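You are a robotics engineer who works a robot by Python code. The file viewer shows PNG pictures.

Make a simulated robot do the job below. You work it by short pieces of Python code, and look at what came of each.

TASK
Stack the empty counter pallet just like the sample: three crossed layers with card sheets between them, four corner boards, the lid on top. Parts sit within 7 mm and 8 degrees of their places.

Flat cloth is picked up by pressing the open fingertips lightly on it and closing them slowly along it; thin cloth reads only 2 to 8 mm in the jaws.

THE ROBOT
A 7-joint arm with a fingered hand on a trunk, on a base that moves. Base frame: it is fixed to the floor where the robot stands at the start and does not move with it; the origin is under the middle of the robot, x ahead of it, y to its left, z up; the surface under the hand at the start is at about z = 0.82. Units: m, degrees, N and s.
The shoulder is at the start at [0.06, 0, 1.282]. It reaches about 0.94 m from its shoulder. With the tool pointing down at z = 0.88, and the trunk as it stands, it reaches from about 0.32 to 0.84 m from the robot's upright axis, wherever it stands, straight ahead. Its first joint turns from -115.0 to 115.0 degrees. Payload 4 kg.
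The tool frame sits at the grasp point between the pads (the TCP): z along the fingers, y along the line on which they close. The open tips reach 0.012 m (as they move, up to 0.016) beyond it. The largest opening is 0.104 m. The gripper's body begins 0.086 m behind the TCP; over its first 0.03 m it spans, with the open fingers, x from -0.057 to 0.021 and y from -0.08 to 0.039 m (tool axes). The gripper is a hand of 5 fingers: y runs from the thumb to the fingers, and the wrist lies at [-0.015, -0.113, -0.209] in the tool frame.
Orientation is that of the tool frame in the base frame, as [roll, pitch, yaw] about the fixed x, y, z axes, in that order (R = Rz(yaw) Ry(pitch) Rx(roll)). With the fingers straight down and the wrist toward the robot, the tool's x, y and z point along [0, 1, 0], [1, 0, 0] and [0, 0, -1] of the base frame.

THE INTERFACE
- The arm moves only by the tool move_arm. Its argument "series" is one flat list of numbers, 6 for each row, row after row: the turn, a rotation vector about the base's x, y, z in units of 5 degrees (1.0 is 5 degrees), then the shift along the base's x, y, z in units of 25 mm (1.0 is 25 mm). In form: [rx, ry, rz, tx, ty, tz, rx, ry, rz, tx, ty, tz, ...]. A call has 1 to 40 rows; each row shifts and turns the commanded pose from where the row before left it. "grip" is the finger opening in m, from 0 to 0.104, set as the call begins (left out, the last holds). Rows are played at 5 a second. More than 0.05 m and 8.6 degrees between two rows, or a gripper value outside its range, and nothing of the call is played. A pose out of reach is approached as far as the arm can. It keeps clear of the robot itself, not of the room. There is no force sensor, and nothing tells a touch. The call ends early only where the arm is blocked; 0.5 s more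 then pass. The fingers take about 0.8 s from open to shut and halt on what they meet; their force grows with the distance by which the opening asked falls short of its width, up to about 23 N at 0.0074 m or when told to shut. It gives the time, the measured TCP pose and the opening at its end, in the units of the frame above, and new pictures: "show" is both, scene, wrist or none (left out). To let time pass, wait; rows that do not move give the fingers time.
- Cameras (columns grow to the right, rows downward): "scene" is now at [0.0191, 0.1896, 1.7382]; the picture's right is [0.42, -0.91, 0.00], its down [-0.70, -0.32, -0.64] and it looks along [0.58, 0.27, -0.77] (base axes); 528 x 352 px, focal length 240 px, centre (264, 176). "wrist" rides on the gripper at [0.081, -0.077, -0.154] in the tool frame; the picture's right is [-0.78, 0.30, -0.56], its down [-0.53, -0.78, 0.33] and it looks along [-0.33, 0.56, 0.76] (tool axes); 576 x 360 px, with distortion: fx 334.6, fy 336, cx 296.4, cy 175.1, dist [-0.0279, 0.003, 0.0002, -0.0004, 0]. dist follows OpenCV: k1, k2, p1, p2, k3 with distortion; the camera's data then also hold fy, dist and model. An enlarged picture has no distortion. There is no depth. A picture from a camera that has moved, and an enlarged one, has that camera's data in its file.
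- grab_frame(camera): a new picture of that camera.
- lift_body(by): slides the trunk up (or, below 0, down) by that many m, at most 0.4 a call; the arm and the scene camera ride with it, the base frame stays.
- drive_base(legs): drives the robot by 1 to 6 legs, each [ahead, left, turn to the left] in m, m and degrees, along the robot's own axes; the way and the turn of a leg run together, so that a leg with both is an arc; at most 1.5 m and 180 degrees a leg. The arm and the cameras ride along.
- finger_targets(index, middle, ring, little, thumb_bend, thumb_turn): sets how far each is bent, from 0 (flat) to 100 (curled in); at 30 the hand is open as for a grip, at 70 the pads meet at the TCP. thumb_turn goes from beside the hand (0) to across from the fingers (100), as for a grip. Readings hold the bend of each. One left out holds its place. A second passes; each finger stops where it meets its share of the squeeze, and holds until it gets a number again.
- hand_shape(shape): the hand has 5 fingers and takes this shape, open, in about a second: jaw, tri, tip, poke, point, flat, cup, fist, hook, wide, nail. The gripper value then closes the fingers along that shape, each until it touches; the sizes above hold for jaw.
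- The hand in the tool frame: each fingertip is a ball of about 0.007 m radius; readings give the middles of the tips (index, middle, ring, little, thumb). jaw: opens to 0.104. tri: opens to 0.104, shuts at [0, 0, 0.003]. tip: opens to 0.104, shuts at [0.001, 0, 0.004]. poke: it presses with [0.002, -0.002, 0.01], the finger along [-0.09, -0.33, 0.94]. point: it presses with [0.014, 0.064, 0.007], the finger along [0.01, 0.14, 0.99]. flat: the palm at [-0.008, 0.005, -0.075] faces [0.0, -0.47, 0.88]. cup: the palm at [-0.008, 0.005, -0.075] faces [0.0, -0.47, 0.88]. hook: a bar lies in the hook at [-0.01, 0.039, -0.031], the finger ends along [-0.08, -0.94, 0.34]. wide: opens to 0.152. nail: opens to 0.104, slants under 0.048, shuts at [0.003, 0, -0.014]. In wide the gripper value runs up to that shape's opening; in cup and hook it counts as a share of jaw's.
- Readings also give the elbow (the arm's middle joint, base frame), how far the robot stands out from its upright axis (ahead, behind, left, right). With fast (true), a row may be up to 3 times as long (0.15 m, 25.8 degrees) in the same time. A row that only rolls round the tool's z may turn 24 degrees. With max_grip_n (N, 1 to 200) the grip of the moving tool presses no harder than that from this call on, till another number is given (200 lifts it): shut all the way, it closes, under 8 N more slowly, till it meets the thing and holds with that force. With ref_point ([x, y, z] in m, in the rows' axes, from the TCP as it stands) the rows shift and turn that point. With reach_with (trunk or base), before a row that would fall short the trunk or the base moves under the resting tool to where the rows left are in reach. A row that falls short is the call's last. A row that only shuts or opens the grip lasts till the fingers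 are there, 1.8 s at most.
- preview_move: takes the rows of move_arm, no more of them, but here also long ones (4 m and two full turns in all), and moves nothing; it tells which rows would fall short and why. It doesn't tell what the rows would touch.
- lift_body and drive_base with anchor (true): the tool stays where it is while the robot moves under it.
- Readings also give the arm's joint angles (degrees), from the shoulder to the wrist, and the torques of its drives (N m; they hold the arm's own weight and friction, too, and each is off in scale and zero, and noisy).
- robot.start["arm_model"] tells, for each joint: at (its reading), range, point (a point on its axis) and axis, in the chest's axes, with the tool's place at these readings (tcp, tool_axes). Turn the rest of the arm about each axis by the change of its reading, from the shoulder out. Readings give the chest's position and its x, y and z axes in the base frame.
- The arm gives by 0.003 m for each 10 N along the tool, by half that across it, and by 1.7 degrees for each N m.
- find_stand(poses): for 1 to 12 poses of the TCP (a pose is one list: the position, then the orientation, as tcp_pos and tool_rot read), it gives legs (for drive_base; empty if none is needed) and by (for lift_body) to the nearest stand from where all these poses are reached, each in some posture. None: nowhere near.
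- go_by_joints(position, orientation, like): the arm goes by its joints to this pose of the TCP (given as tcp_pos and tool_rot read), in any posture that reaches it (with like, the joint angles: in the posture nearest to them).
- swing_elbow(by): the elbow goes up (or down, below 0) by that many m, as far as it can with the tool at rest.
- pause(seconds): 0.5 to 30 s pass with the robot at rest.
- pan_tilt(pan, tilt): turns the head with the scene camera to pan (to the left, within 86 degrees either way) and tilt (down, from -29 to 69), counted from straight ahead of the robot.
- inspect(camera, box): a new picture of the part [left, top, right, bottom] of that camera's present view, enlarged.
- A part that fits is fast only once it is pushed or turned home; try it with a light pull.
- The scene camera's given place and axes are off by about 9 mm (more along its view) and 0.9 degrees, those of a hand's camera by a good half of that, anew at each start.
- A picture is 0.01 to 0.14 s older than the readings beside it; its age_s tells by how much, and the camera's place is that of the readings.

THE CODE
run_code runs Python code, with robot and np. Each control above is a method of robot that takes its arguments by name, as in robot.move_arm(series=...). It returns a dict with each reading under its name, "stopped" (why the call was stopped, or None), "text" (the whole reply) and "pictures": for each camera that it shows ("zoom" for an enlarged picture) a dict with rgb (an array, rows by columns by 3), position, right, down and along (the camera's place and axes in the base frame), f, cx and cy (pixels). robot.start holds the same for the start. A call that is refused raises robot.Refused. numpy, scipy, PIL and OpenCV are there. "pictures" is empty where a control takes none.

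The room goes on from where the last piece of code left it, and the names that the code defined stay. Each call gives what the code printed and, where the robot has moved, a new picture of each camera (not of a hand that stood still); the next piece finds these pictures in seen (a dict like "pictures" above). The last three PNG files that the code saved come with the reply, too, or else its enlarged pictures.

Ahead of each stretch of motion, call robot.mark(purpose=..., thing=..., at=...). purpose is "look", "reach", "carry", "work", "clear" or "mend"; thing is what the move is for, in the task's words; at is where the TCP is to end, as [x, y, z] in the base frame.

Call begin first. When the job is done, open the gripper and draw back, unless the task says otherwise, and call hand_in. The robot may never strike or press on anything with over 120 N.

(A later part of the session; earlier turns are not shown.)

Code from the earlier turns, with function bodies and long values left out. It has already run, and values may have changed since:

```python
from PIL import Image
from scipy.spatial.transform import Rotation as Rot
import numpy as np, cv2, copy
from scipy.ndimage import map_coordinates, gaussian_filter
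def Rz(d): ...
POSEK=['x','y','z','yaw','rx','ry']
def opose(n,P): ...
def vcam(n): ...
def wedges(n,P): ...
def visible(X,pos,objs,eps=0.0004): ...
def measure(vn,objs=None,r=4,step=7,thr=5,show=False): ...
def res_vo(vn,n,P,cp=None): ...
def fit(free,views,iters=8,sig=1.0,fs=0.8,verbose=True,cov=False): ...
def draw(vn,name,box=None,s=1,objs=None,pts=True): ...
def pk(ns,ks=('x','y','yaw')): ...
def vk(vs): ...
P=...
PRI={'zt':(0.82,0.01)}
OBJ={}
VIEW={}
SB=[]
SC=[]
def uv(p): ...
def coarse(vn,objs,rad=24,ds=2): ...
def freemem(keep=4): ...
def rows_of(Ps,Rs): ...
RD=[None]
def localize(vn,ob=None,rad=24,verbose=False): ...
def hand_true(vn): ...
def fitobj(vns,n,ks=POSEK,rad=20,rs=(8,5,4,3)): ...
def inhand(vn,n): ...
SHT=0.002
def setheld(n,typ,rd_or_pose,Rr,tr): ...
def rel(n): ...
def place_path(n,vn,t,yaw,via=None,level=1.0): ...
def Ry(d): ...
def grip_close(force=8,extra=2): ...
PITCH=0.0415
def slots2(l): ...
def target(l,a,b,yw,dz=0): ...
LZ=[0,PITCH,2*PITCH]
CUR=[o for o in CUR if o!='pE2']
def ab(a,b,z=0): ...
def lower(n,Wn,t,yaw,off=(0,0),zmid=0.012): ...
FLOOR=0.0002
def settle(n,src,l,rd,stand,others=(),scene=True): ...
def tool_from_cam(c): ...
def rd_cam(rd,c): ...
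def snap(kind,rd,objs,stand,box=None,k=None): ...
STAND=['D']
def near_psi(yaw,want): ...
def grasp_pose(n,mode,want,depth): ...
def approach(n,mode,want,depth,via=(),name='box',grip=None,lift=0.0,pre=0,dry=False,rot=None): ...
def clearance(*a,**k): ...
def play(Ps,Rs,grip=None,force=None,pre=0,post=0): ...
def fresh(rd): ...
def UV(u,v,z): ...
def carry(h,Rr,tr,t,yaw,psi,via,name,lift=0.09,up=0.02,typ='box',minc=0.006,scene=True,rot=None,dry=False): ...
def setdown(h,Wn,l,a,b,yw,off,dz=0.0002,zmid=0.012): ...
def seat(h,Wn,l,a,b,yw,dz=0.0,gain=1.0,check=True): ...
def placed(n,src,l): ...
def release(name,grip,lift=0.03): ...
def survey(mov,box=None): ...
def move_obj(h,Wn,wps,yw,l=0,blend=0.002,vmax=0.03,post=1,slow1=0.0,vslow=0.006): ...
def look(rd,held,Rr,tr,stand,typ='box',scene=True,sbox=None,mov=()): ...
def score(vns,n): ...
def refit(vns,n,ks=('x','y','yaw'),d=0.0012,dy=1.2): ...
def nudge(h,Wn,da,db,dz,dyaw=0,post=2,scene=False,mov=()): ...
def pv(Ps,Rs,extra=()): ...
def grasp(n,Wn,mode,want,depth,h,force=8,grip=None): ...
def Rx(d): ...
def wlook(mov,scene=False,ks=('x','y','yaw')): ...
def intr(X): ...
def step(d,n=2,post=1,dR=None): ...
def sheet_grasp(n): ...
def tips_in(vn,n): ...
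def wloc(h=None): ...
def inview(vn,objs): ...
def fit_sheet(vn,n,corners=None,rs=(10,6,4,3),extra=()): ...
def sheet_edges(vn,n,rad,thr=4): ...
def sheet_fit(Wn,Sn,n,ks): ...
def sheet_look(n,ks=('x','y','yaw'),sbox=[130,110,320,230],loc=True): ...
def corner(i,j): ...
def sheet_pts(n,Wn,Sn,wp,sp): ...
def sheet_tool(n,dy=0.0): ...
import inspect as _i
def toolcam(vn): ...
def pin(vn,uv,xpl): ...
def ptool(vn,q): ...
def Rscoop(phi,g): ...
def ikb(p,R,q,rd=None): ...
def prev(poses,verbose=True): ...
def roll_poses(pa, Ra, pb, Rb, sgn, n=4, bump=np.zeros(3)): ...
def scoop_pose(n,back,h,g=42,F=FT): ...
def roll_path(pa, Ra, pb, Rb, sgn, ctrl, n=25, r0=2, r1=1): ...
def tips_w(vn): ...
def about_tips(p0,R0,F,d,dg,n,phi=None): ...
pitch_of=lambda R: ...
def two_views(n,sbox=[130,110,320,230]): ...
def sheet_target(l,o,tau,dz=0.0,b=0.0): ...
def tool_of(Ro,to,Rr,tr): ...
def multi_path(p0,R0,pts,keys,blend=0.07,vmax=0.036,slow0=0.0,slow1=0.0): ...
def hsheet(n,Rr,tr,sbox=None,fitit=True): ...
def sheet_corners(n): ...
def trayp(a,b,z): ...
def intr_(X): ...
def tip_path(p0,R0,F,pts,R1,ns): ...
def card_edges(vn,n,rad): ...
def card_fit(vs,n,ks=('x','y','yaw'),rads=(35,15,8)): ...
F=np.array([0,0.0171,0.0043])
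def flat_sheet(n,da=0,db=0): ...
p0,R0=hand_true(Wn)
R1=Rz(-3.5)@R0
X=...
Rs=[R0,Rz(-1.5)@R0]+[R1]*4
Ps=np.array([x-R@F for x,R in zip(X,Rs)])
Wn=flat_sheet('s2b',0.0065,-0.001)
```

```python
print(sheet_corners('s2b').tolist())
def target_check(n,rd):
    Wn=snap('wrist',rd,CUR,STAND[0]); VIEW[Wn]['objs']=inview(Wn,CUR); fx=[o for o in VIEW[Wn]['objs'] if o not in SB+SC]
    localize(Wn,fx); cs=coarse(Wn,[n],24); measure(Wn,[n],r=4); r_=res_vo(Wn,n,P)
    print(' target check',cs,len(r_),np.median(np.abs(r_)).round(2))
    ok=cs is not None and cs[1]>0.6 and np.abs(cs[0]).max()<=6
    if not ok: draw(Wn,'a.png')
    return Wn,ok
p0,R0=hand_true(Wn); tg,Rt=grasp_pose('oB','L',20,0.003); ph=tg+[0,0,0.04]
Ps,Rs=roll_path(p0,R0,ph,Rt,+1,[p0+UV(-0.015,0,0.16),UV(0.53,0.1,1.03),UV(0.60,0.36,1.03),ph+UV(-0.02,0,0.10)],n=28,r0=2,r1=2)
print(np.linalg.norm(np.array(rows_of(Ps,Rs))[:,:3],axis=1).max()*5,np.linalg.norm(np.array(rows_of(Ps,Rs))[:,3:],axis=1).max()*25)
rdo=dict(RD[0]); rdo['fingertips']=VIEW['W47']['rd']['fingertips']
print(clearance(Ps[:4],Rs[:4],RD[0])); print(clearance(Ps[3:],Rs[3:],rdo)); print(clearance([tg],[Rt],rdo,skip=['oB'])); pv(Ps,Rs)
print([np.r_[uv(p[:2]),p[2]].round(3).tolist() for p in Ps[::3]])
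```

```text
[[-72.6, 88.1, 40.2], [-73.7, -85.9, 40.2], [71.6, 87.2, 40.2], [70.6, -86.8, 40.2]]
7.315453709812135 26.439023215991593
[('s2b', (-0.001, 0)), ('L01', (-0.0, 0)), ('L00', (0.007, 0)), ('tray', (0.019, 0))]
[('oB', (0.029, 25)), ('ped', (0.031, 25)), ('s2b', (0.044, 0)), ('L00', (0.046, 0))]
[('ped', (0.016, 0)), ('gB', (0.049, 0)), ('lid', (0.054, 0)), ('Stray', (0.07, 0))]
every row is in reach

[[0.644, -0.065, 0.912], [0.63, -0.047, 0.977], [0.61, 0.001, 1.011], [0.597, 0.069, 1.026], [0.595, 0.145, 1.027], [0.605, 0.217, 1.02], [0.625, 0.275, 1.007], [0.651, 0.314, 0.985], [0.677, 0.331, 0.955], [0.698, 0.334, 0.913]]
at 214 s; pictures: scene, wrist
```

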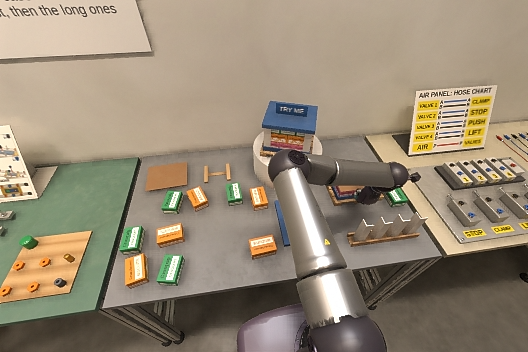

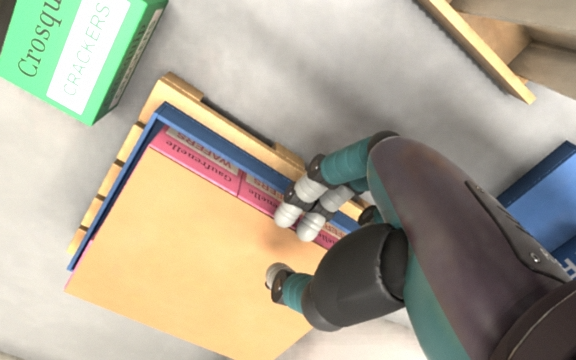

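```python
robot.mark(purpose='reach',thing='orange biscuit box',at=[float(x) for x in tg])
rd=play(Ps,Rs,grip=0.104); print(rd['elbow'])
Wn,ok=target_check('oB',rd); print(ok)
Sn=survey([]); card_fit(Sn,'s2b',rads=(20,12)); draw(Sn,'b.png')
```

```text
t 220.7 rows 28 err mm [2.7 0.7 0.7] deg [-0.18  0.47 -0.05] open 0.0962 q [-49.0, 74.2, -64.7, 99.5, -63.4, -44.0, 107.9]
[0.1954, 0.6088, 1.2643]
W90 coarse (array([3, 4]), np.float64(0.92)) corr [-0.93 -0.77 -0.4   0.03  0.06  0.02]
 target check (array([-1,  0]), np.float64(0.93)) 322 0.13
True
S91 coarse (array([0, 0]), np.float64(0.8)) corr [-0.26 -0.14  0.23 -0.02  0.02 -0.01]
   S91 [(0, 70, 0.27), (1, 70, 0.25), (2, 70, 0.23), (3, 70, 0.26)]
[-0.52  0.66 40.2  -0.27  0.    0.  ] [[-72.3, 88.0, 40.2], [-73.1, -86.0, 40.2], [72.0, 87.3, 40.2], [71.2, -86.7, 40.2]]
at 225 s; pictures: scene, wrist, b.png
```

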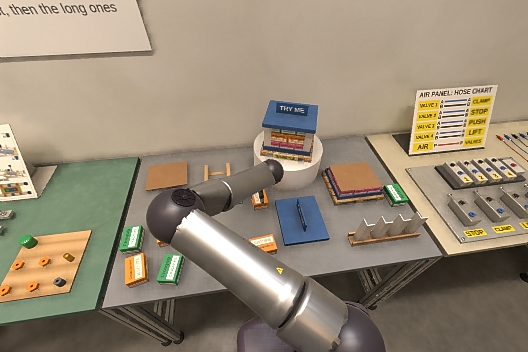

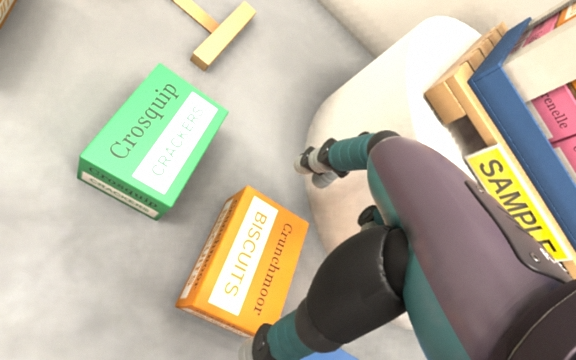

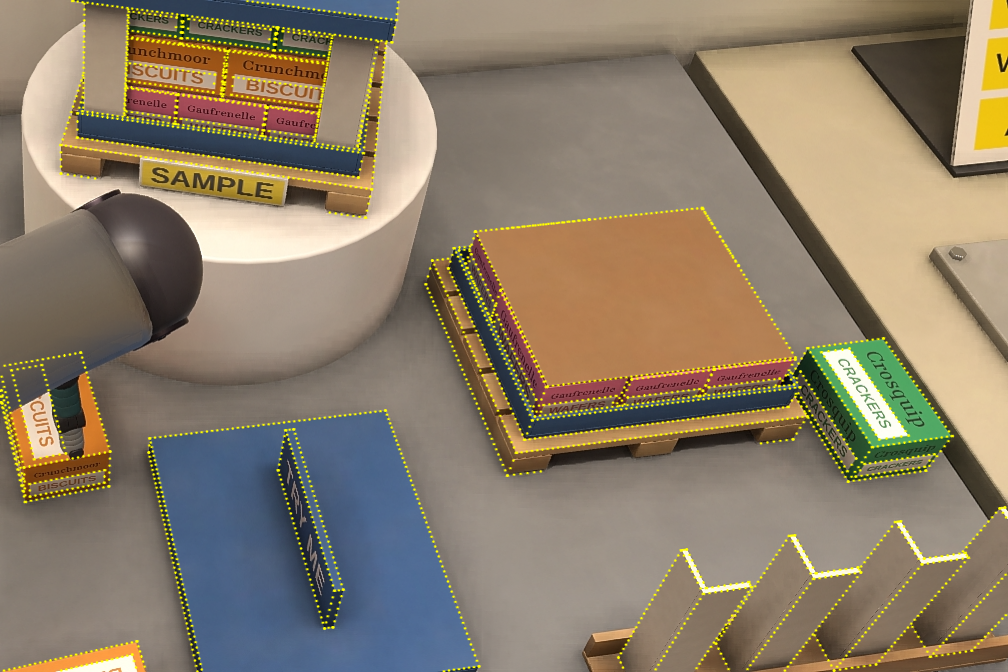

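```python
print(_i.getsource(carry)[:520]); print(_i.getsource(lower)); print(P['SHT'] if 'SHT' in P else SHT, PITCH, [(n,round(P[n+'.z'],4)) for n in ('S00','S10','S20','Slid','Stray')])
Rr,tr=grasp('oB',Wn,'L',20,0.003,'h10')
```

```text
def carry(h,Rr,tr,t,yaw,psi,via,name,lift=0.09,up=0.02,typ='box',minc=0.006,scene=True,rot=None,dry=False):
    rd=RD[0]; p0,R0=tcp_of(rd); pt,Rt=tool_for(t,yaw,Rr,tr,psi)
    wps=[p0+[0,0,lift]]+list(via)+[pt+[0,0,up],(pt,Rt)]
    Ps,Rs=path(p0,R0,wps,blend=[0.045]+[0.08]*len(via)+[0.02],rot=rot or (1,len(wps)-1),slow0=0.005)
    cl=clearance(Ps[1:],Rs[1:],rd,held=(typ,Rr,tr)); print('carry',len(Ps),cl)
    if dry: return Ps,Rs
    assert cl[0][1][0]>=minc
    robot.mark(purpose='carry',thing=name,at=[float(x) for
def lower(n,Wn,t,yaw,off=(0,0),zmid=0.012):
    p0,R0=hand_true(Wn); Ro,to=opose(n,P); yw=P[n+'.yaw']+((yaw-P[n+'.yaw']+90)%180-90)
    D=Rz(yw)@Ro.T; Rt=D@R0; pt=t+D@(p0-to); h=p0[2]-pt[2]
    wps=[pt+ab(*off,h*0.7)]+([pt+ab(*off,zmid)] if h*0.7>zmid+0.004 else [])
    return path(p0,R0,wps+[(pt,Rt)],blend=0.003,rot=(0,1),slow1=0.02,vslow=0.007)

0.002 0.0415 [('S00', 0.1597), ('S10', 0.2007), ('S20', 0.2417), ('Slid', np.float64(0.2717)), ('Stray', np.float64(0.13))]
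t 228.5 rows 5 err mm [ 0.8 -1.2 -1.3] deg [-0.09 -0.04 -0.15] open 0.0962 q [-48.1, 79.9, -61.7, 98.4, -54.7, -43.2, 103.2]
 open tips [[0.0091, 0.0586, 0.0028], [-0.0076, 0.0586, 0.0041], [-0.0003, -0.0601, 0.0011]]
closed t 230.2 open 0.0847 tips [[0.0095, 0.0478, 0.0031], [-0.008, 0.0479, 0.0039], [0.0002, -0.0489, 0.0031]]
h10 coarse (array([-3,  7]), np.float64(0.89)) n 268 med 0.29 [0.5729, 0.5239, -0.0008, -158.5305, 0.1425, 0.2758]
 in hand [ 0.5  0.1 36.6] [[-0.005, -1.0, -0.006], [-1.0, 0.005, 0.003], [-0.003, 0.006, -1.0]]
at 230 s; pictures: scene, wrist, 1403_zoom.png, 1404_zoom.png, 1405_zoom.png
```

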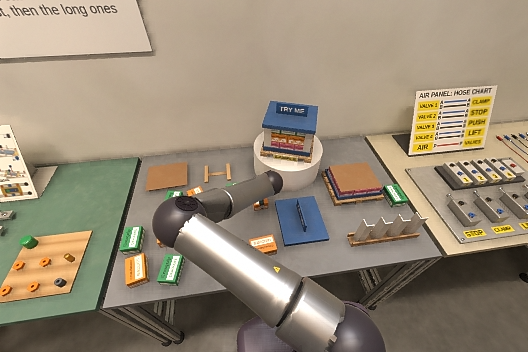

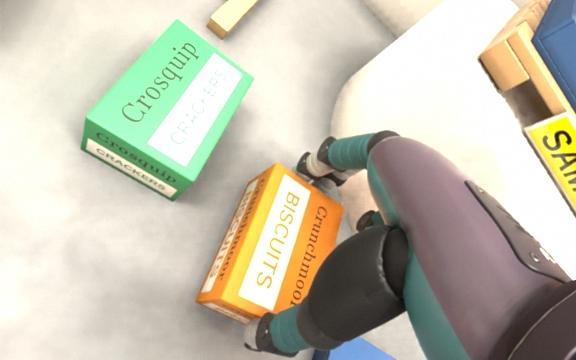

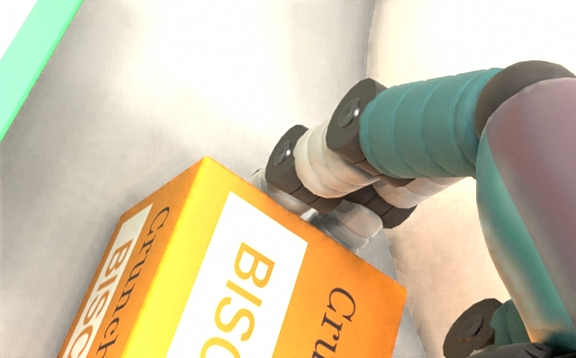

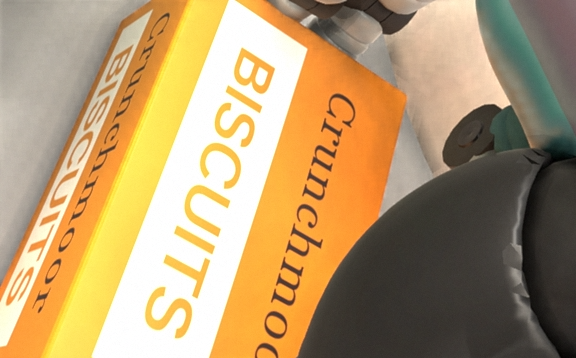

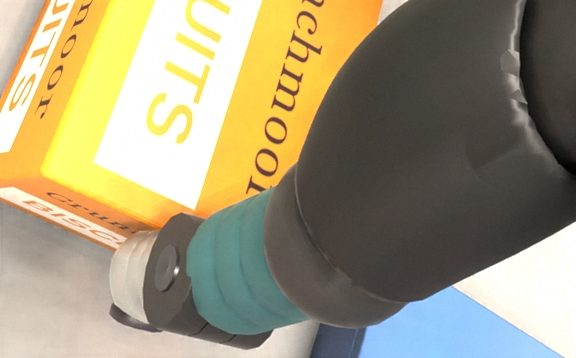

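```python
def hover_t(l,k,off=(0,0),dz=0.015):
    a,b,yw=slots2(l)[k]; return target(l,a+off[0],b+off[1],yw,dz)
def small(vn,name='a.png',s=0.6,box=None,objs=None): draw(vn,name,box=box,s=s,objs=objs)
t,yaw=hover_t(1,0)
vs=carry('h10',Rr,tr,t,yaw,17,[UV(0.60,0.30,0.97),UV(0.60,0.06,0.99)],'orange biscuit box',scene=False); small(vs[0])
```

```text
carry 19 [('s2b', (0.015, 17)), ('ped', (0.015, 0)), ('L03', (0.016, 17)), ('L00', (0.017, 17))]
t 235.0 rows 18 err mm [-0.7 -1.8 -0.4] deg [ 0.17 -0.06  0.33] open 0.0846 q [-0.7, 78.0, -69.0, 70.8, -70.4, -62.8, 100.3]
 elbow [0.3829, 0.4035, 1.2447]
W93 coarse (array([ 7, -5]), np.float64(0.74)) corr [-0.49  0.86  0.32  0.1  -0.22 -0.11]
h10 coarse (array([1, 1]), np.float64(0.89)) n 259 med 0.18 [0.7193, 0.2019, 0.0882, -162.6854, -0.0619, -0.0296]
h10 rel [27.88 57.71 57.41  0.35 -0.07 -0.01]
at 235 s; pictures: scene, wrist, a.png
```

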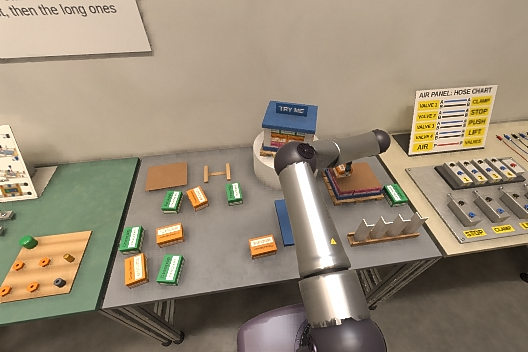

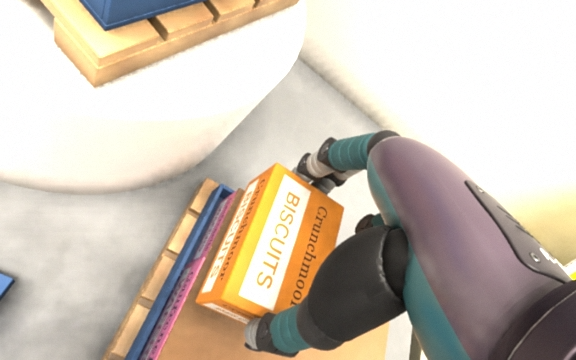

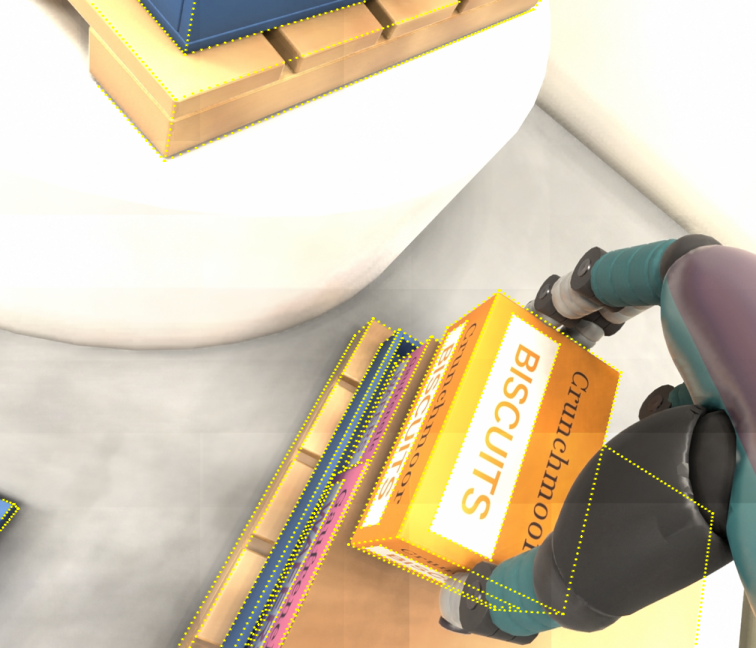

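```python
def put(h,Wn,l,a,b,yw,off=None,dz=0.0004,scene=True):
    """lower the held box to its place (by way of an offset beside its neighbours) and look"""
    Rr,tr=inhand(Wn,h); z0=rel(h)[2]/1000-LZ[l]-FLOOR
    if off is None: wps=[(a,b,z0*0.5),(a,b,dz)]
    else: wps=[(a+off[0],b+off[1],z0-0.005),(a+off[0],b+off[1],0.008),(a,b,0.003),(a,b,dz)]
    Ps,Rs=move_obj(h,Wn,wps,yw,l,blend=0.002,slow1=0.015,vslow=0.007)
    rd=play(Ps,Rs,post=1); vs=look(rd,h,Rr,tr,STAND[0],scene=scene); print('   wanted',a*1000,b*1000); return vs
vs=put('h10',vs[0],1,0.0297,0.0584,0); small(vs[1],box=[300,100,900,520],s=1.3)
```

```text
t 236.2 rows 4 err mm [0.7 1.2 0.6] deg [-0.17 -0.14 -0.29] open 0.0846 q [-0.6, 79.3, -68.0, 70.3, -69.5, -61.3, 100.2]
W94 coarse (array([1, 2]), np.float64(0.74)) corr [ 0.06 -0.19  0.69  0.1  -0.09 -0.05]
h10 coarse (array([-1,  1]), np.float64(0.9)) n 252 med 0.20 [0.722, 0.2045, 0.0709, -163.3287, -0.1777, 0.0849]
S95 coarse (array([0, 0]), np.float64(0.79)) corr [-0.39  0.17  0.13  0.    0.03  0.01]
h10 coarse None n 266 med 0.20 [0.722, 0.2045, 0.071, -163.336, -0.1889, 0.0991]
h10 rel [31.17 59.36 40.15 -0.3  -0.15  0.15]
   wanted 29.7 58.4
at 236 s; pictures: scene, wrist, a.png
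```

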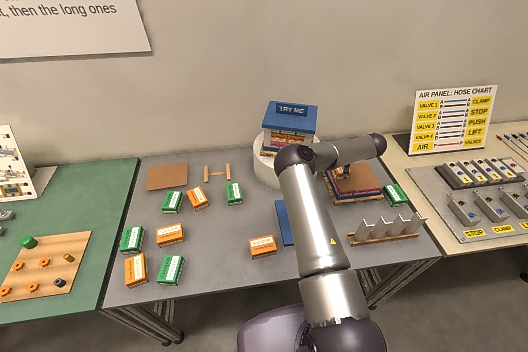

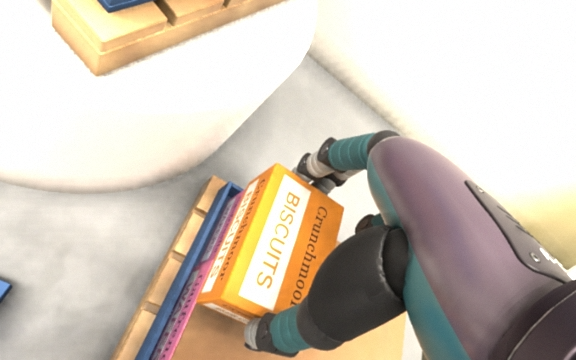

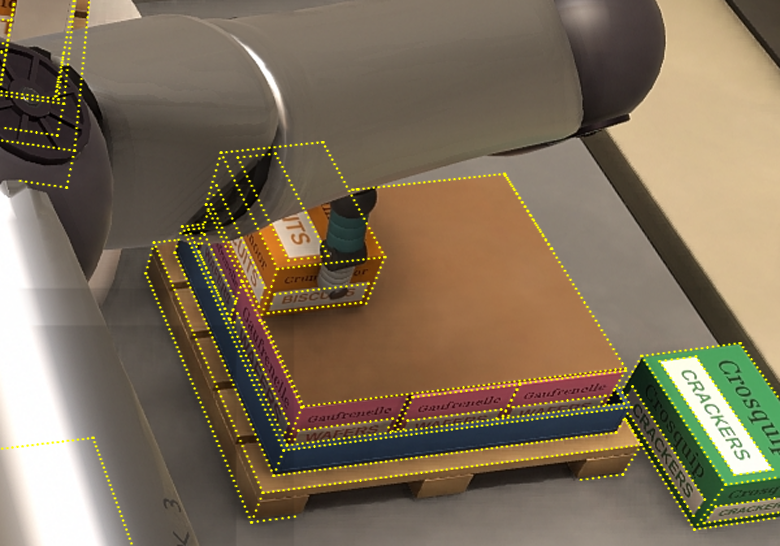

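```python
Wn=vs[0]; draw(Wn,'a.png',box=[480,480,920,1000],s=2); Image.fromarray(VIEW[Wn]['cam'].rgb[480:1000,480:920].astype(np.uint8)).resize((880,1040),Image.LANCZOS).save('b.png'); print(inhand(Wn,'h10')[1]*1000, P['H'],P['L'],P['W'])
```

```text
[ 0.1149 -0.1064 36.5998] 0.04000805025053045 0.08683109393818153 0.05785605764310989
at 236 s; pictures: a.png, b.png
```

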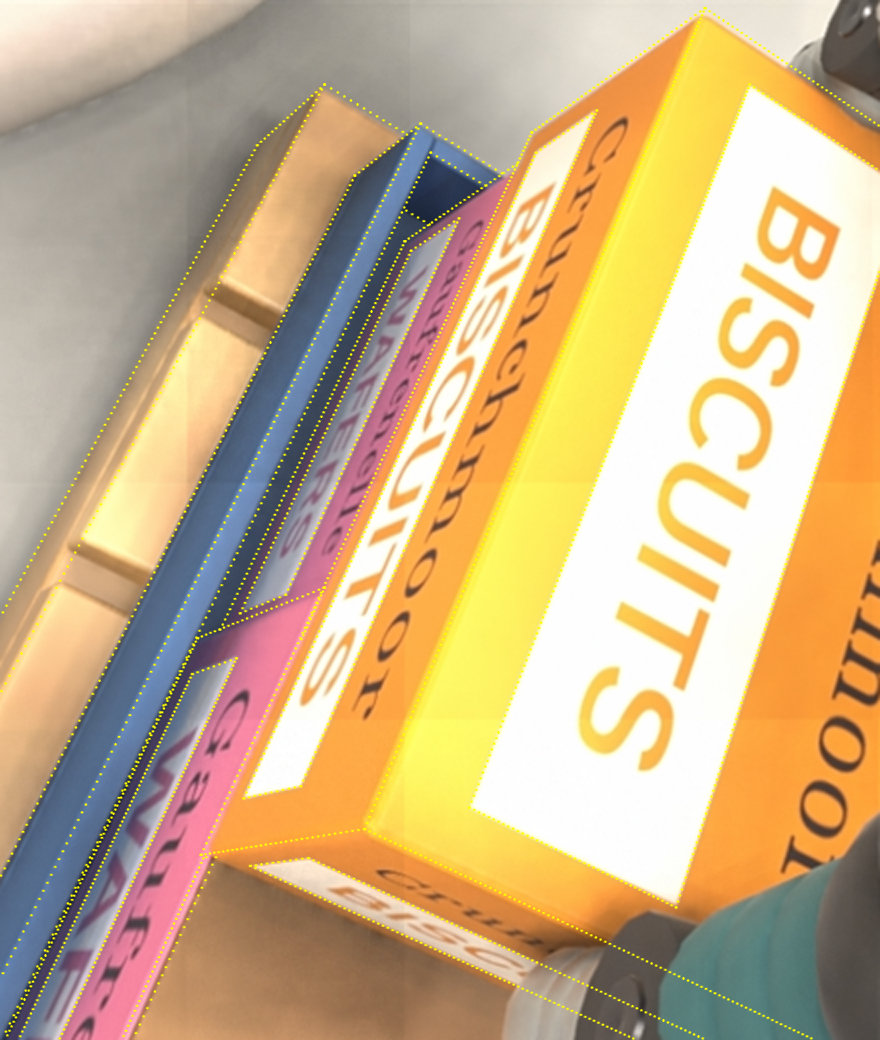

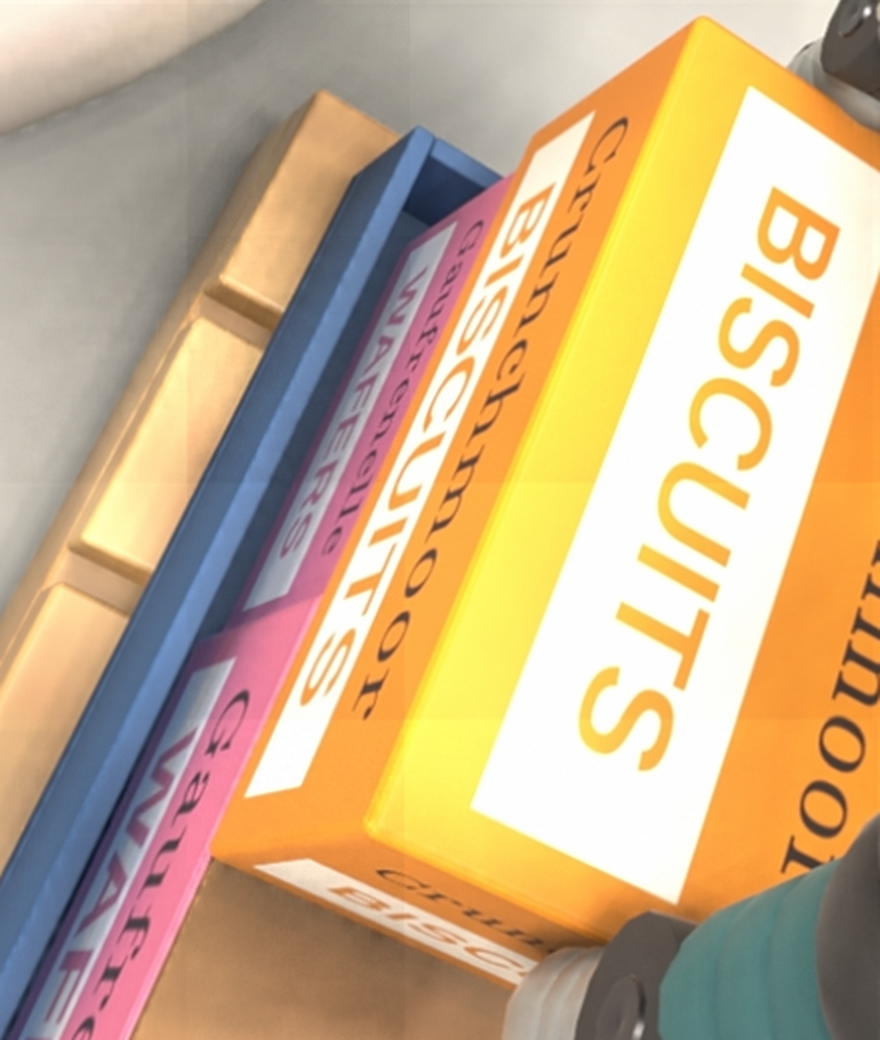

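```python
vn='W85'; c=vcam(vn); p,R=hand_true(vn)
Rs_=np.array([[-0.0022,-0.985,0.1723],[-0.0256,-0.1722,-0.9847],[0.9997,-0.0066,-0.0248]]); ts_=np.array([-0.0023,-0.0025,0.0635])
im=c.rgb.astype(np.float32)
for y in (-0.075,-0.06,-0.045):
    Xs=[R@(Rs_@np.array([-0.07215,y+dy,z])+ts_)+p for dy,z in ((0,0.002),(0,0.001),(0.005,0.002))]; U=c.proj(np.array(Xs)); d=U[2]-U[0]; d/=np.linalg.norm(d); N=np.array([d[1],-d[0]]); k=(U[1]-U[0])@N
    s=np.arange(-8,16,1.); G=U[0]+s[:,None]*N
    print('px per mm',round(k,2),[int(x) for x in map_coordinates(im[...,1],[G[:,1]-0.5,G[:,0]-0.5],order=1)])
small(vs[0],s=0.2)
```

```text
px per mm 5.08 [243, 245, 245, 244, 242, 241, 236, 217, 191, 176, 173, 174, 172, 171, 172, 147, 135, 147, 152, 153, 154, 153, 154, 155]
px per mm 4.98 [245, 245, 244, 244, 244, 242, 237, 221, 194, 178, 174, 173, 173, 175, 172, 144, 78, 42, 37, 37, 37, 37, 37, 38]
px per mm 4.88 [244, 244, 245, 243, 243, 245, 236, 217, 190, 171, 169, 169, 168, 169, 167, 131, 71, 38, 34, 34, 34, 35, 34, 35]
at 236 s; pictures: a.png
```

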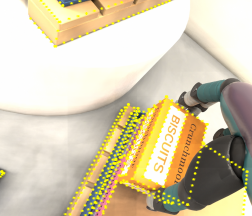

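```python
P['st']=0.0016; LZ[:]=[0,0.0416,0.0832]
print({k:PRI[k] for k in vk([Wn])})
def rest_fit(vs,h,l,loc=None,tilt=False):
    """refit h as resting on its layer, together with the cameras' small errors, against the pallet only"""
    P[h+'.z']=P['ph']+P['tf']+FLOOR+LZ[l]
    if not tilt: P[h+'.rx']=P[h+'.ry']=0.0
    for r_ in (4,3):
        for v in vs:
            ob=[o for o in VIEW[v]['objs'] if o==h or (o=='tray' or o[0]=='L') or (loc is None and o not in SB+SC and OBJ[o]!='sheet')]
            VIEW[v]['obs']={}; measure(v,ob,r=r_ if VIEW[v]['kind']=='wrist' else 2)
        cv=fit(vk(vs)+pk([h],('x','y','yaw')),vs,iters=3,verbose=False,cov=True)
    print(h,'resting',rel(h)[:4],'sd',[round(float(cv[k])*1000,2) for k in pk([h],('x','y'))],[np.round([P[k]*(1000 if i<3 else 1) for i,k in enumerate(vk([v]))],2).tolist() for v in vs])
rest_fit(vs,'h10',1); rest_fit(vs,'h10',1,loc=True); rest_fit(vs[:1],'h10',1,loc=True); small(vs[0],s=0.2)
```

```text
{'W94.v0': (0, 0.001), 'W94.v1': (0, 0.001), 'W94.v2': (0, 0.001), 'W94.v3': (0, 0.15), 'W94.v4': (0, 0.15), 'W94.v5': (0, 0.15)}
h10 resting [30.79 59.89 41.8  -0.25] sd [0.12, 0.1] [[0.48, 0.01, 0.43, 0.12, -0.18, -0.02], [-0.37, 0.15, 0.12, 0.0, 0.02, 0.01]]
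h10 resting [30.83 59.86 41.8  -0.27] sd [0.16, 0.1] [[0.56, -0.61, -0.87, 0.09, -0.1, -0.06], [0.0, 0.0, 0.12, -0.02, -0.0, -0.03]]
h10 resting [30.75 59.85 41.8  -0.25] sd [0.17, 0.1] [[0.56, -0.55, -1.01, 0.1, -0.1, -0.06]]
at 236 s; pictures: a.png
```

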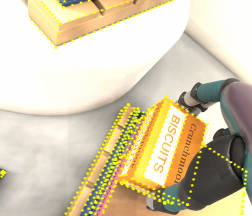

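```python
def shift(h,Wn,l,da,db,dyaw=0,up=0.0012,end=0.0004):
    Rr,tr=inhand(Wn,h); p0,R0=hand_true(Wn); R1=Rz(dyaw)@R0
    Ps=np.array([p0,p0+ab(da*0.5,db*0.5,up),p0+ab(da,db,end)]); rd=play(Ps,[R0,R1,R1],post=1)
    vs=look(rd,h,Rr,tr,STAND[0],scene=False); z=rel(h)[2]; rest_fit(vs,h,l,loc=True); return vs
vs=shift('h10',vs[0],1,-0.0011,-0.0013,0.2); small(vs[0],s=0.4)
```

```text
t 236.9 rows 3 err mm [ 0.4  0.7 -0.5] deg [-0.04 -0.16 -0.31] open 0.0848 q [-0.6, 79.3, -67.9, 70.5, -69.5, -61.3, 100.0]
W96 coarse (array([1, 1]), np.float64(0.75)) corr [-0.31  0.07  1.79  0.11 -0.08 -0.07]
h10 coarse (array([0, 1]), np.float64(0.91)) n 247 med 0.20 [0.7203, 0.2038, 0.0723, -163.8301, -0.2294, 0.1019]
h10 rel [29.43 59.21 41.46 -0.79 -0.19  0.16]
h10 resting [29.4  59.38 41.8  -0.75] sd [0.18, 0.1] [[-0.09, -0.03, 1.3, 0.11, -0.1, -0.05]]
at 237 s; pictures: scene, wrist, a.png
```

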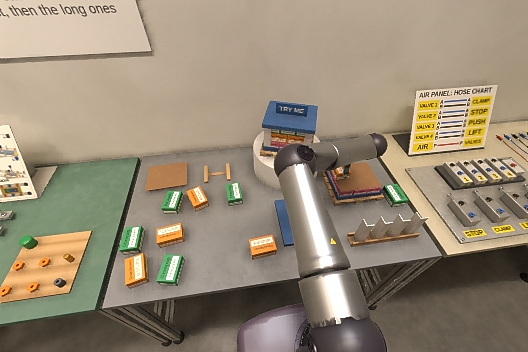

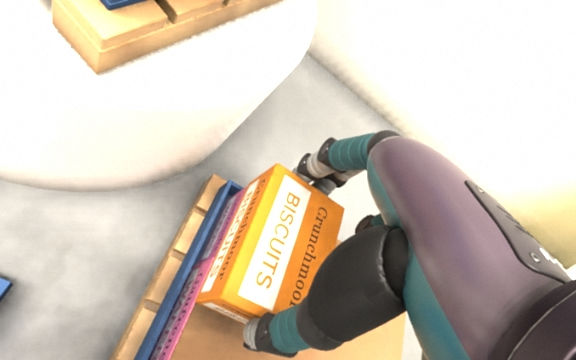

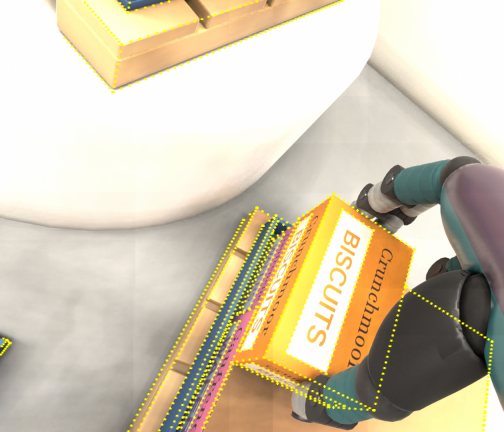

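```python
VIA=[UV(0.60,0.06,0.99),UV(0.60,0.30,0.97)]
release('orange biscuit box',0.104); placed('L10','h10',1)
Wn,ok=approach('oA','L',39,0.003,VIA,'orange biscuit box',lift=0.06)
Sn=survey(['L10']); small(Sn,box=[350,100,900,520],s=1.2)
```

```text
released 238.4 0.0972 [[0.0089, 0.0585, 0.0027], [-0.0085, 0.0584, 0.0036], [0.0002, -0.0592, 0.0021]]
approach oA 24 [('oA', (0.029, 20)), ('L10', (0.03, 0)), ('gA', (0.042, 20)), ('ped', (0.045, 0))]
 at grasp [('gA', (0.027, 0)), ('s1', (0.04, 0)), ('oC', (0.09, 0)), ('gB', (0.093, 0))]
t 244.3 rows 23 err mm [-1.5 -1.6 -0.3] deg [-0.25  0.31  0.04] open 0.0972 q [-59.9, 78.4, -62.7, 74.9, -80.5, -38.4, 131.4]
W97 coarse (array([2, 5]), np.float64(0.9)) corr [-0.12 -1.09 -0.4  -0.02 -0.05 -0.  ]
 target check (array([-1,  0]), np.float64(0.94)) 320 0.1
S98 coarse (array([0, 0]), np.float64(0.79)) corr [-0.22 -0.05  0.21 -0.02  0.02 -0.01]
L10 coarse None n 129 med 0.08 [0.7196, 0.2037, 0.0726, -163.6955, 0.0, 0.0]
   L10 rel [28.69 59.29 41.8  -0.66] was [29.4  59.38 41.8  -0.75]
at 250 s; pictures: scene, wrist, a.png
```

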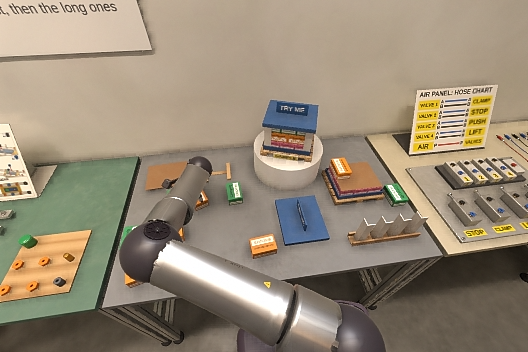

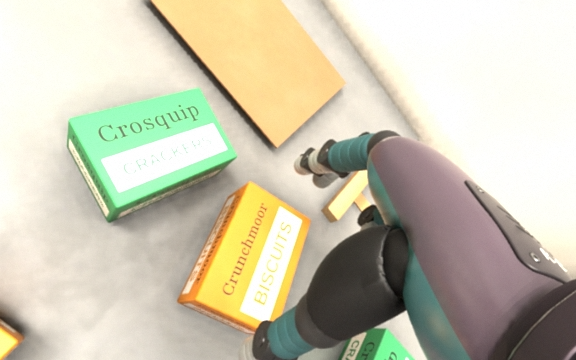

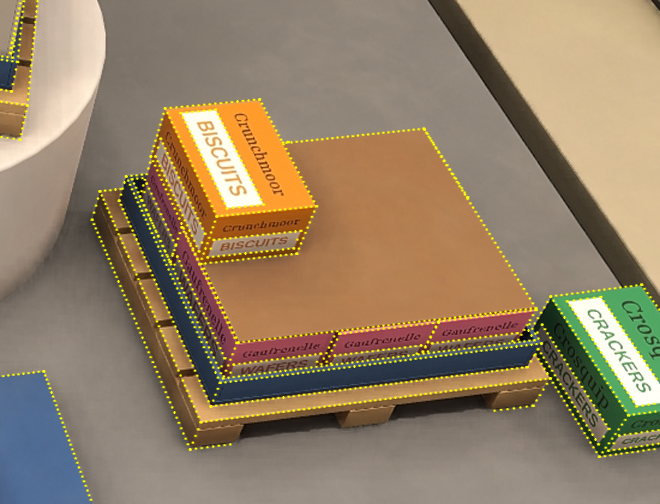

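```python
Rr,tr=grasp('oA',Wn,'L',39,0.003,'h11')
t,yaw=hover_t(1,1,(0,-0.006),0.014)
vs=carry('h11',Rr,tr,t,yaw,17,[UV(0.60,0.36,0.98),UV(0.60,0.04,1.0)],'orange biscuit box',up=0.055,minc=0.004,scene=False); small(vs[0])
```

```text
t 253.2 rows 5 err mm [ 0.4  0.1 -1. ] deg [ 0.27 -0.17  0.24] open 0.0972 q [-58.5, 81.7, -59.5, 73.4, -75.5, -35.1, 127.3]
 open tips [[0.0089, 0.0585, 0.0027], [-0.0085, 0.0584, 0.0036], [0.0002, -0.0592, 0.0021]]
closed t 254.9 open 0.083 tips [[0.0089, 0.0486, 0.0042], [-0.0092, 0.0484, 0.0033], [-0.0004, -0.0479, 0.0041]]
h11 coarse (array([ 0, -5]), np.float64(0.76)) n 233 med 0.18 [0.5368, 0.7723, -0.0013, 39.5314, -0.1075, 0.0138]
 in hand [ 0.6  0.3 37.7] [[0.005, 1.0, 0.003], [1.0, -0.005, 0.007], [0.007, 0.003, -1.0]]
carry 26 [('L10', (0.007, 24)), ('s2b', (0.014, 24)), ('L01', (0.016, 24)), ('L02', (0.016, 24))]
t 260.9 rows 25 err mm [0.5 0.3 1.4] deg [ 0.01  0.09 -0.18] open 0.084 q [10.1, 79.2, -67.0, 59.3, -74.0, -63.7, 102.7]
 elbow [0.4007, 0.3433, 1.2405]
W100 coarse (array([-7,  4]), np.float64(0.91)) corr [ 0.43 -0.51  0.93  0.06  0.11 -0.  ]
h11 coarse (array([2, 0]), np.float64(0.77)) n 243 med 0.26 [0.7403, 0.1396, 0.0878, 17.0185, -1.4285, -0.3913]
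h11 rel [29.8  -8.04 57.01  0.06 -1.48  0.04]
at 261 s; pictures: scene, wrist, a.png
```

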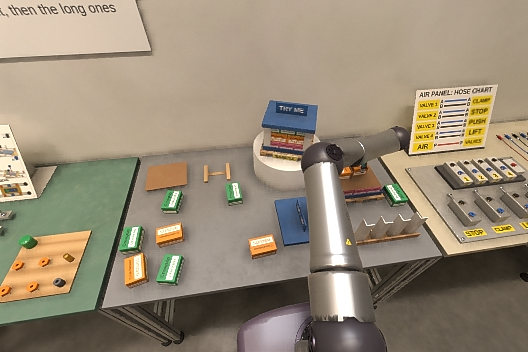

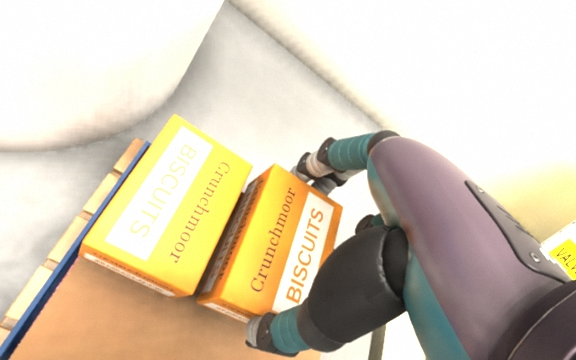

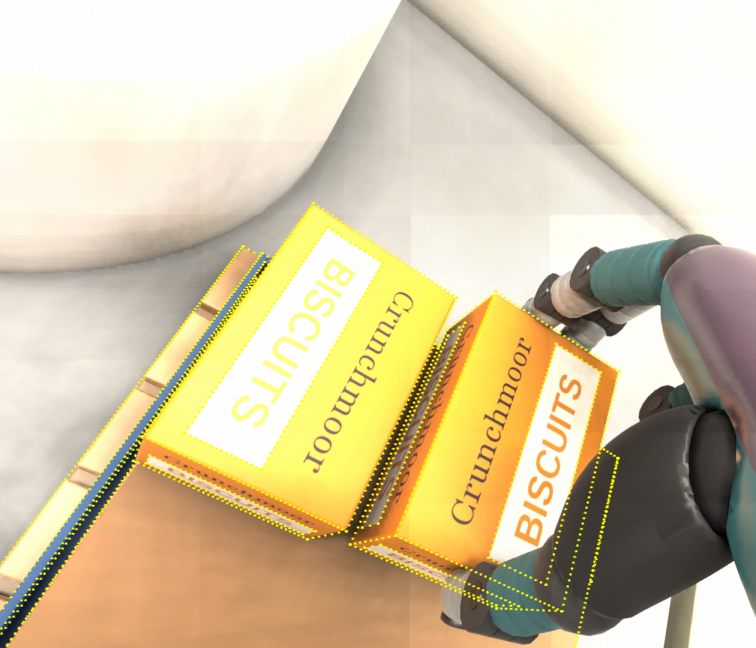

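```python
Wn=vs[0]; print(inhand(Wn,'h11'))
setheld('h11','box',hand_true(Wn),Rr,tr); print(rel('h11'))
for r_ in (3,2): measure(Wn,['h11'],r=r_); fit(pk(['h11'],POSEK),[Wn],iters=3,verbose=False)
print(rel('h11'),np.median(np.abs(res_vo(Wn,'h11',P))))
draw(Wn,'a.png',box=[540,460,1060,1000],s=2,objs=['h11'])
```

```text
(array([[ 0.0069,  0.9997,  0.025 ],
       [ 0.9999, -0.0071,  0.0077],
       [ 0.0079,  0.025 , -0.9997]]), array([-0.001 ,  0.0007,  0.0386]))
[29.39 -6.4  57.99 -0.06 -0.21 -0.03]
[29.53 -5.93 58.66  0.09  0.43 -0.21] 0.405914174913363
at 261 s; pictures: a.png
```

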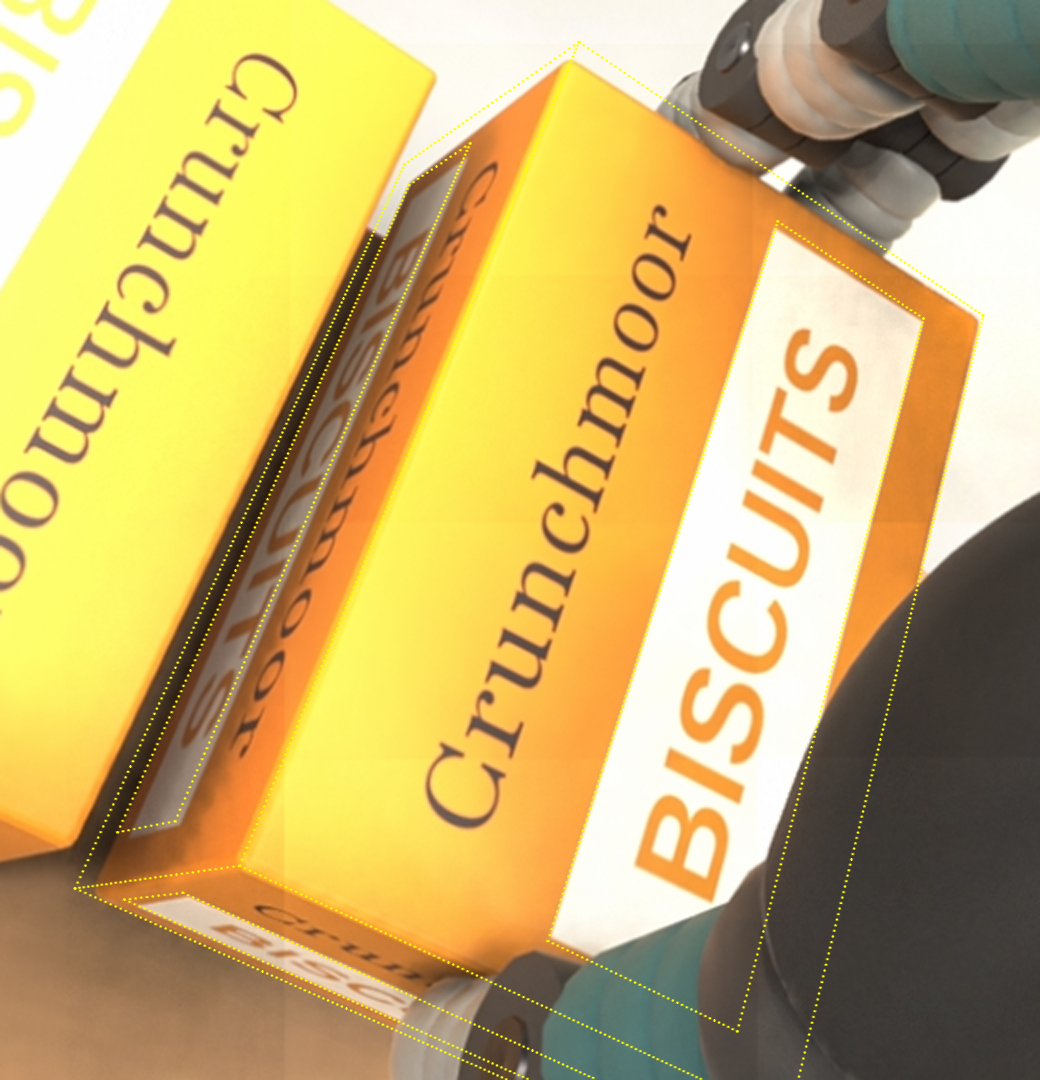

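```python
Rr=np.array([[0.0069,0.9997,0.025],[0.9999,-0.0071,0.0077],[0.0079,0.025,-0.9997]]); Rr=Rot.from_matrix(Rr).as_matrix(); tr=np.array([-0.001,0.0007,0.0386])
setheld('h11','box',hand_true(Wn),Rr,tr); fitobj(Wn,'h11',rad=0,rs=(5,4,3)); print(rel('h11'))
def put(h,Wn,l,a,b,yw,dz=0.0005,scene=False,mov=()):
    """lower the held box from its hover beside the place, closing the gap to its neighbours on the way down"""
    Rr,tr=inhand(Wn,h); r=rel(h); a0,b0,z0=r[0]/1000,r[1]/1000,r[2]/1000-LZ[l]-FLOOR
    Ps,Rs=move_obj(h,Wn,[(a0*0.45+a*0.55,b0*0.45+b*0.55,max(0.005,z0*0.4)),(a,b,0.0025),(a,b,dz)],yw,l,blend=0.001,slow1=0.02,vslow=0.005)
    rd=play(Ps,Rs,post=1); vs=look(rd,h,Rr,tr,STAND[0],scene=scene,mov=mov); rest_fit(vs,h,l,loc=True); print('   wanted',a*1000,b*1000); return vs
vs=put('h11',Wn,1,0.0297,0.0000,-0.3); small(vs[0],box=[150,300,1100,1080],s=0.9)
```

```text
h11 coarse None n 243 med 0.26 [0.7403, 0.1396, 0.0878, 17.019, -1.4271, -0.3937]
[29.8  -8.04 57.01  0.06 -1.48  0.04]
t 262.3 rows 5 err mm [-1.5 -0.  -0.8] deg [-0.07  0.13 -0.06] open 0.0842 q [9.7, 80.0, -65.7, 60.3, -72.9, -63.0, 102.1]
W101 coarse (array([2, 2]), np.float64(0.91)) corr [-1.55 -0.36  0.61  0.    0.19 -0.07]
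h11 coarse (array([ 0, -1]), np.float64(0.84)) n 115 med 0.11 [0.7374, 0.1467, 0.0724, 15.9873, -0.8908, -0.158]
h11 rel [29.1  -0.4  41.57 -0.97 -0.9   0.11]
h11 resting [29.09  0.29 41.8  -0.94] sd [0.08, 0.09] [[-1.48, -0.38, 0.66, -0.0, 0.16, -0.06]]
   wanted 29.7 0.0
at 262 s; pictures: scene, wrist, a.png
```

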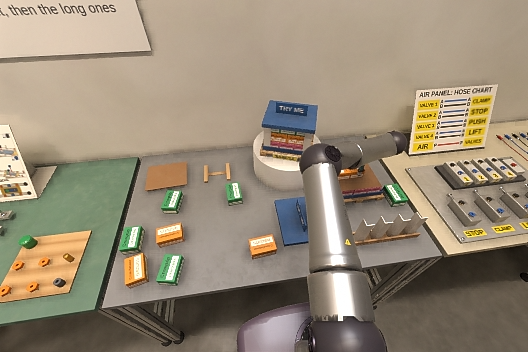

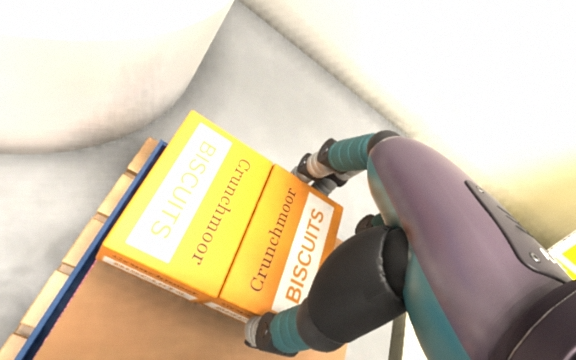

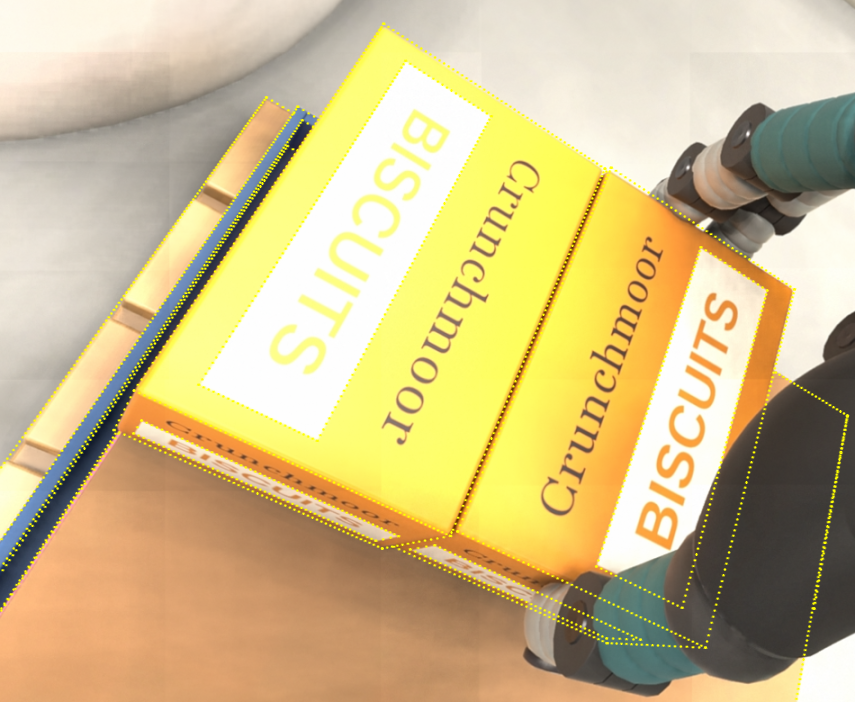

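```python
release('orange biscuit box',0.104); placed('L11','h11',1)
Wn,ok=approach('oD','L',30,0.003,[UV(0.60,0.04,1.0),UV(0.54,0.45,0.98)],'orange biscuit box',lift=0.06)
Sn=survey(['L10','L11']); small(Sn,box=[350,100,900,520],s=1.0)
```

```text
released 267.4 0.0971 [[0.0079, 0.0545, 0.0048], [-0.0089, 0.0588, 0.0042], [-0.0006, -0.0599, 0.0014]]
approach oD 29 [('oD', (0.026, 25)), ('gC', (0.027, 25)), ('L11', (0.029, 0))]
 at grasp [('gC', (0.004, 0)), ('gD', (0.052, 0)), ('oC', (0.056, 0)), ('gA', (0.169, 0))]
t 275.5 rows 28 err mm [ 0.9 -1.5 -0.1] deg [-0.27  0.07 -0.17] open 0.0963 q [-86.2, 59.7, -32.9, 86.3, -10.7, 18.9, 69.9]
W102 coarse (array([0, 6]), np.float64(0.83)) corr [-0.28 -1.49  0.37 -0.    0.05  0.01]
 target check (array([-1,  0]), np.float64(0.95)) 325 0.17
S103 coarse (array([0, 0]), np.float64(0.79)) corr [-0.22  0.01  0.22 -0.02  0.02 -0.01]
L10 coarse None n 129 med 0.10 [0.7196, 0.2037, 0.0726, -163.6942, 0.0, 0.0]
   L10 rel [28.71 59.33 41.8  -0.66] was [28.69 59.29 41.8  -0.66]
L11 coarse None n 86 med 0.08 [0.7364, 0.1472, 0.0726, 16.2352, 0.0, 0.0]
   L11 rel [28.3   0.42 41.8  -0.73] was [29.09  0.29 41.8  -0.94]
at 281 s; pictures: scene, wrist, a.png
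```

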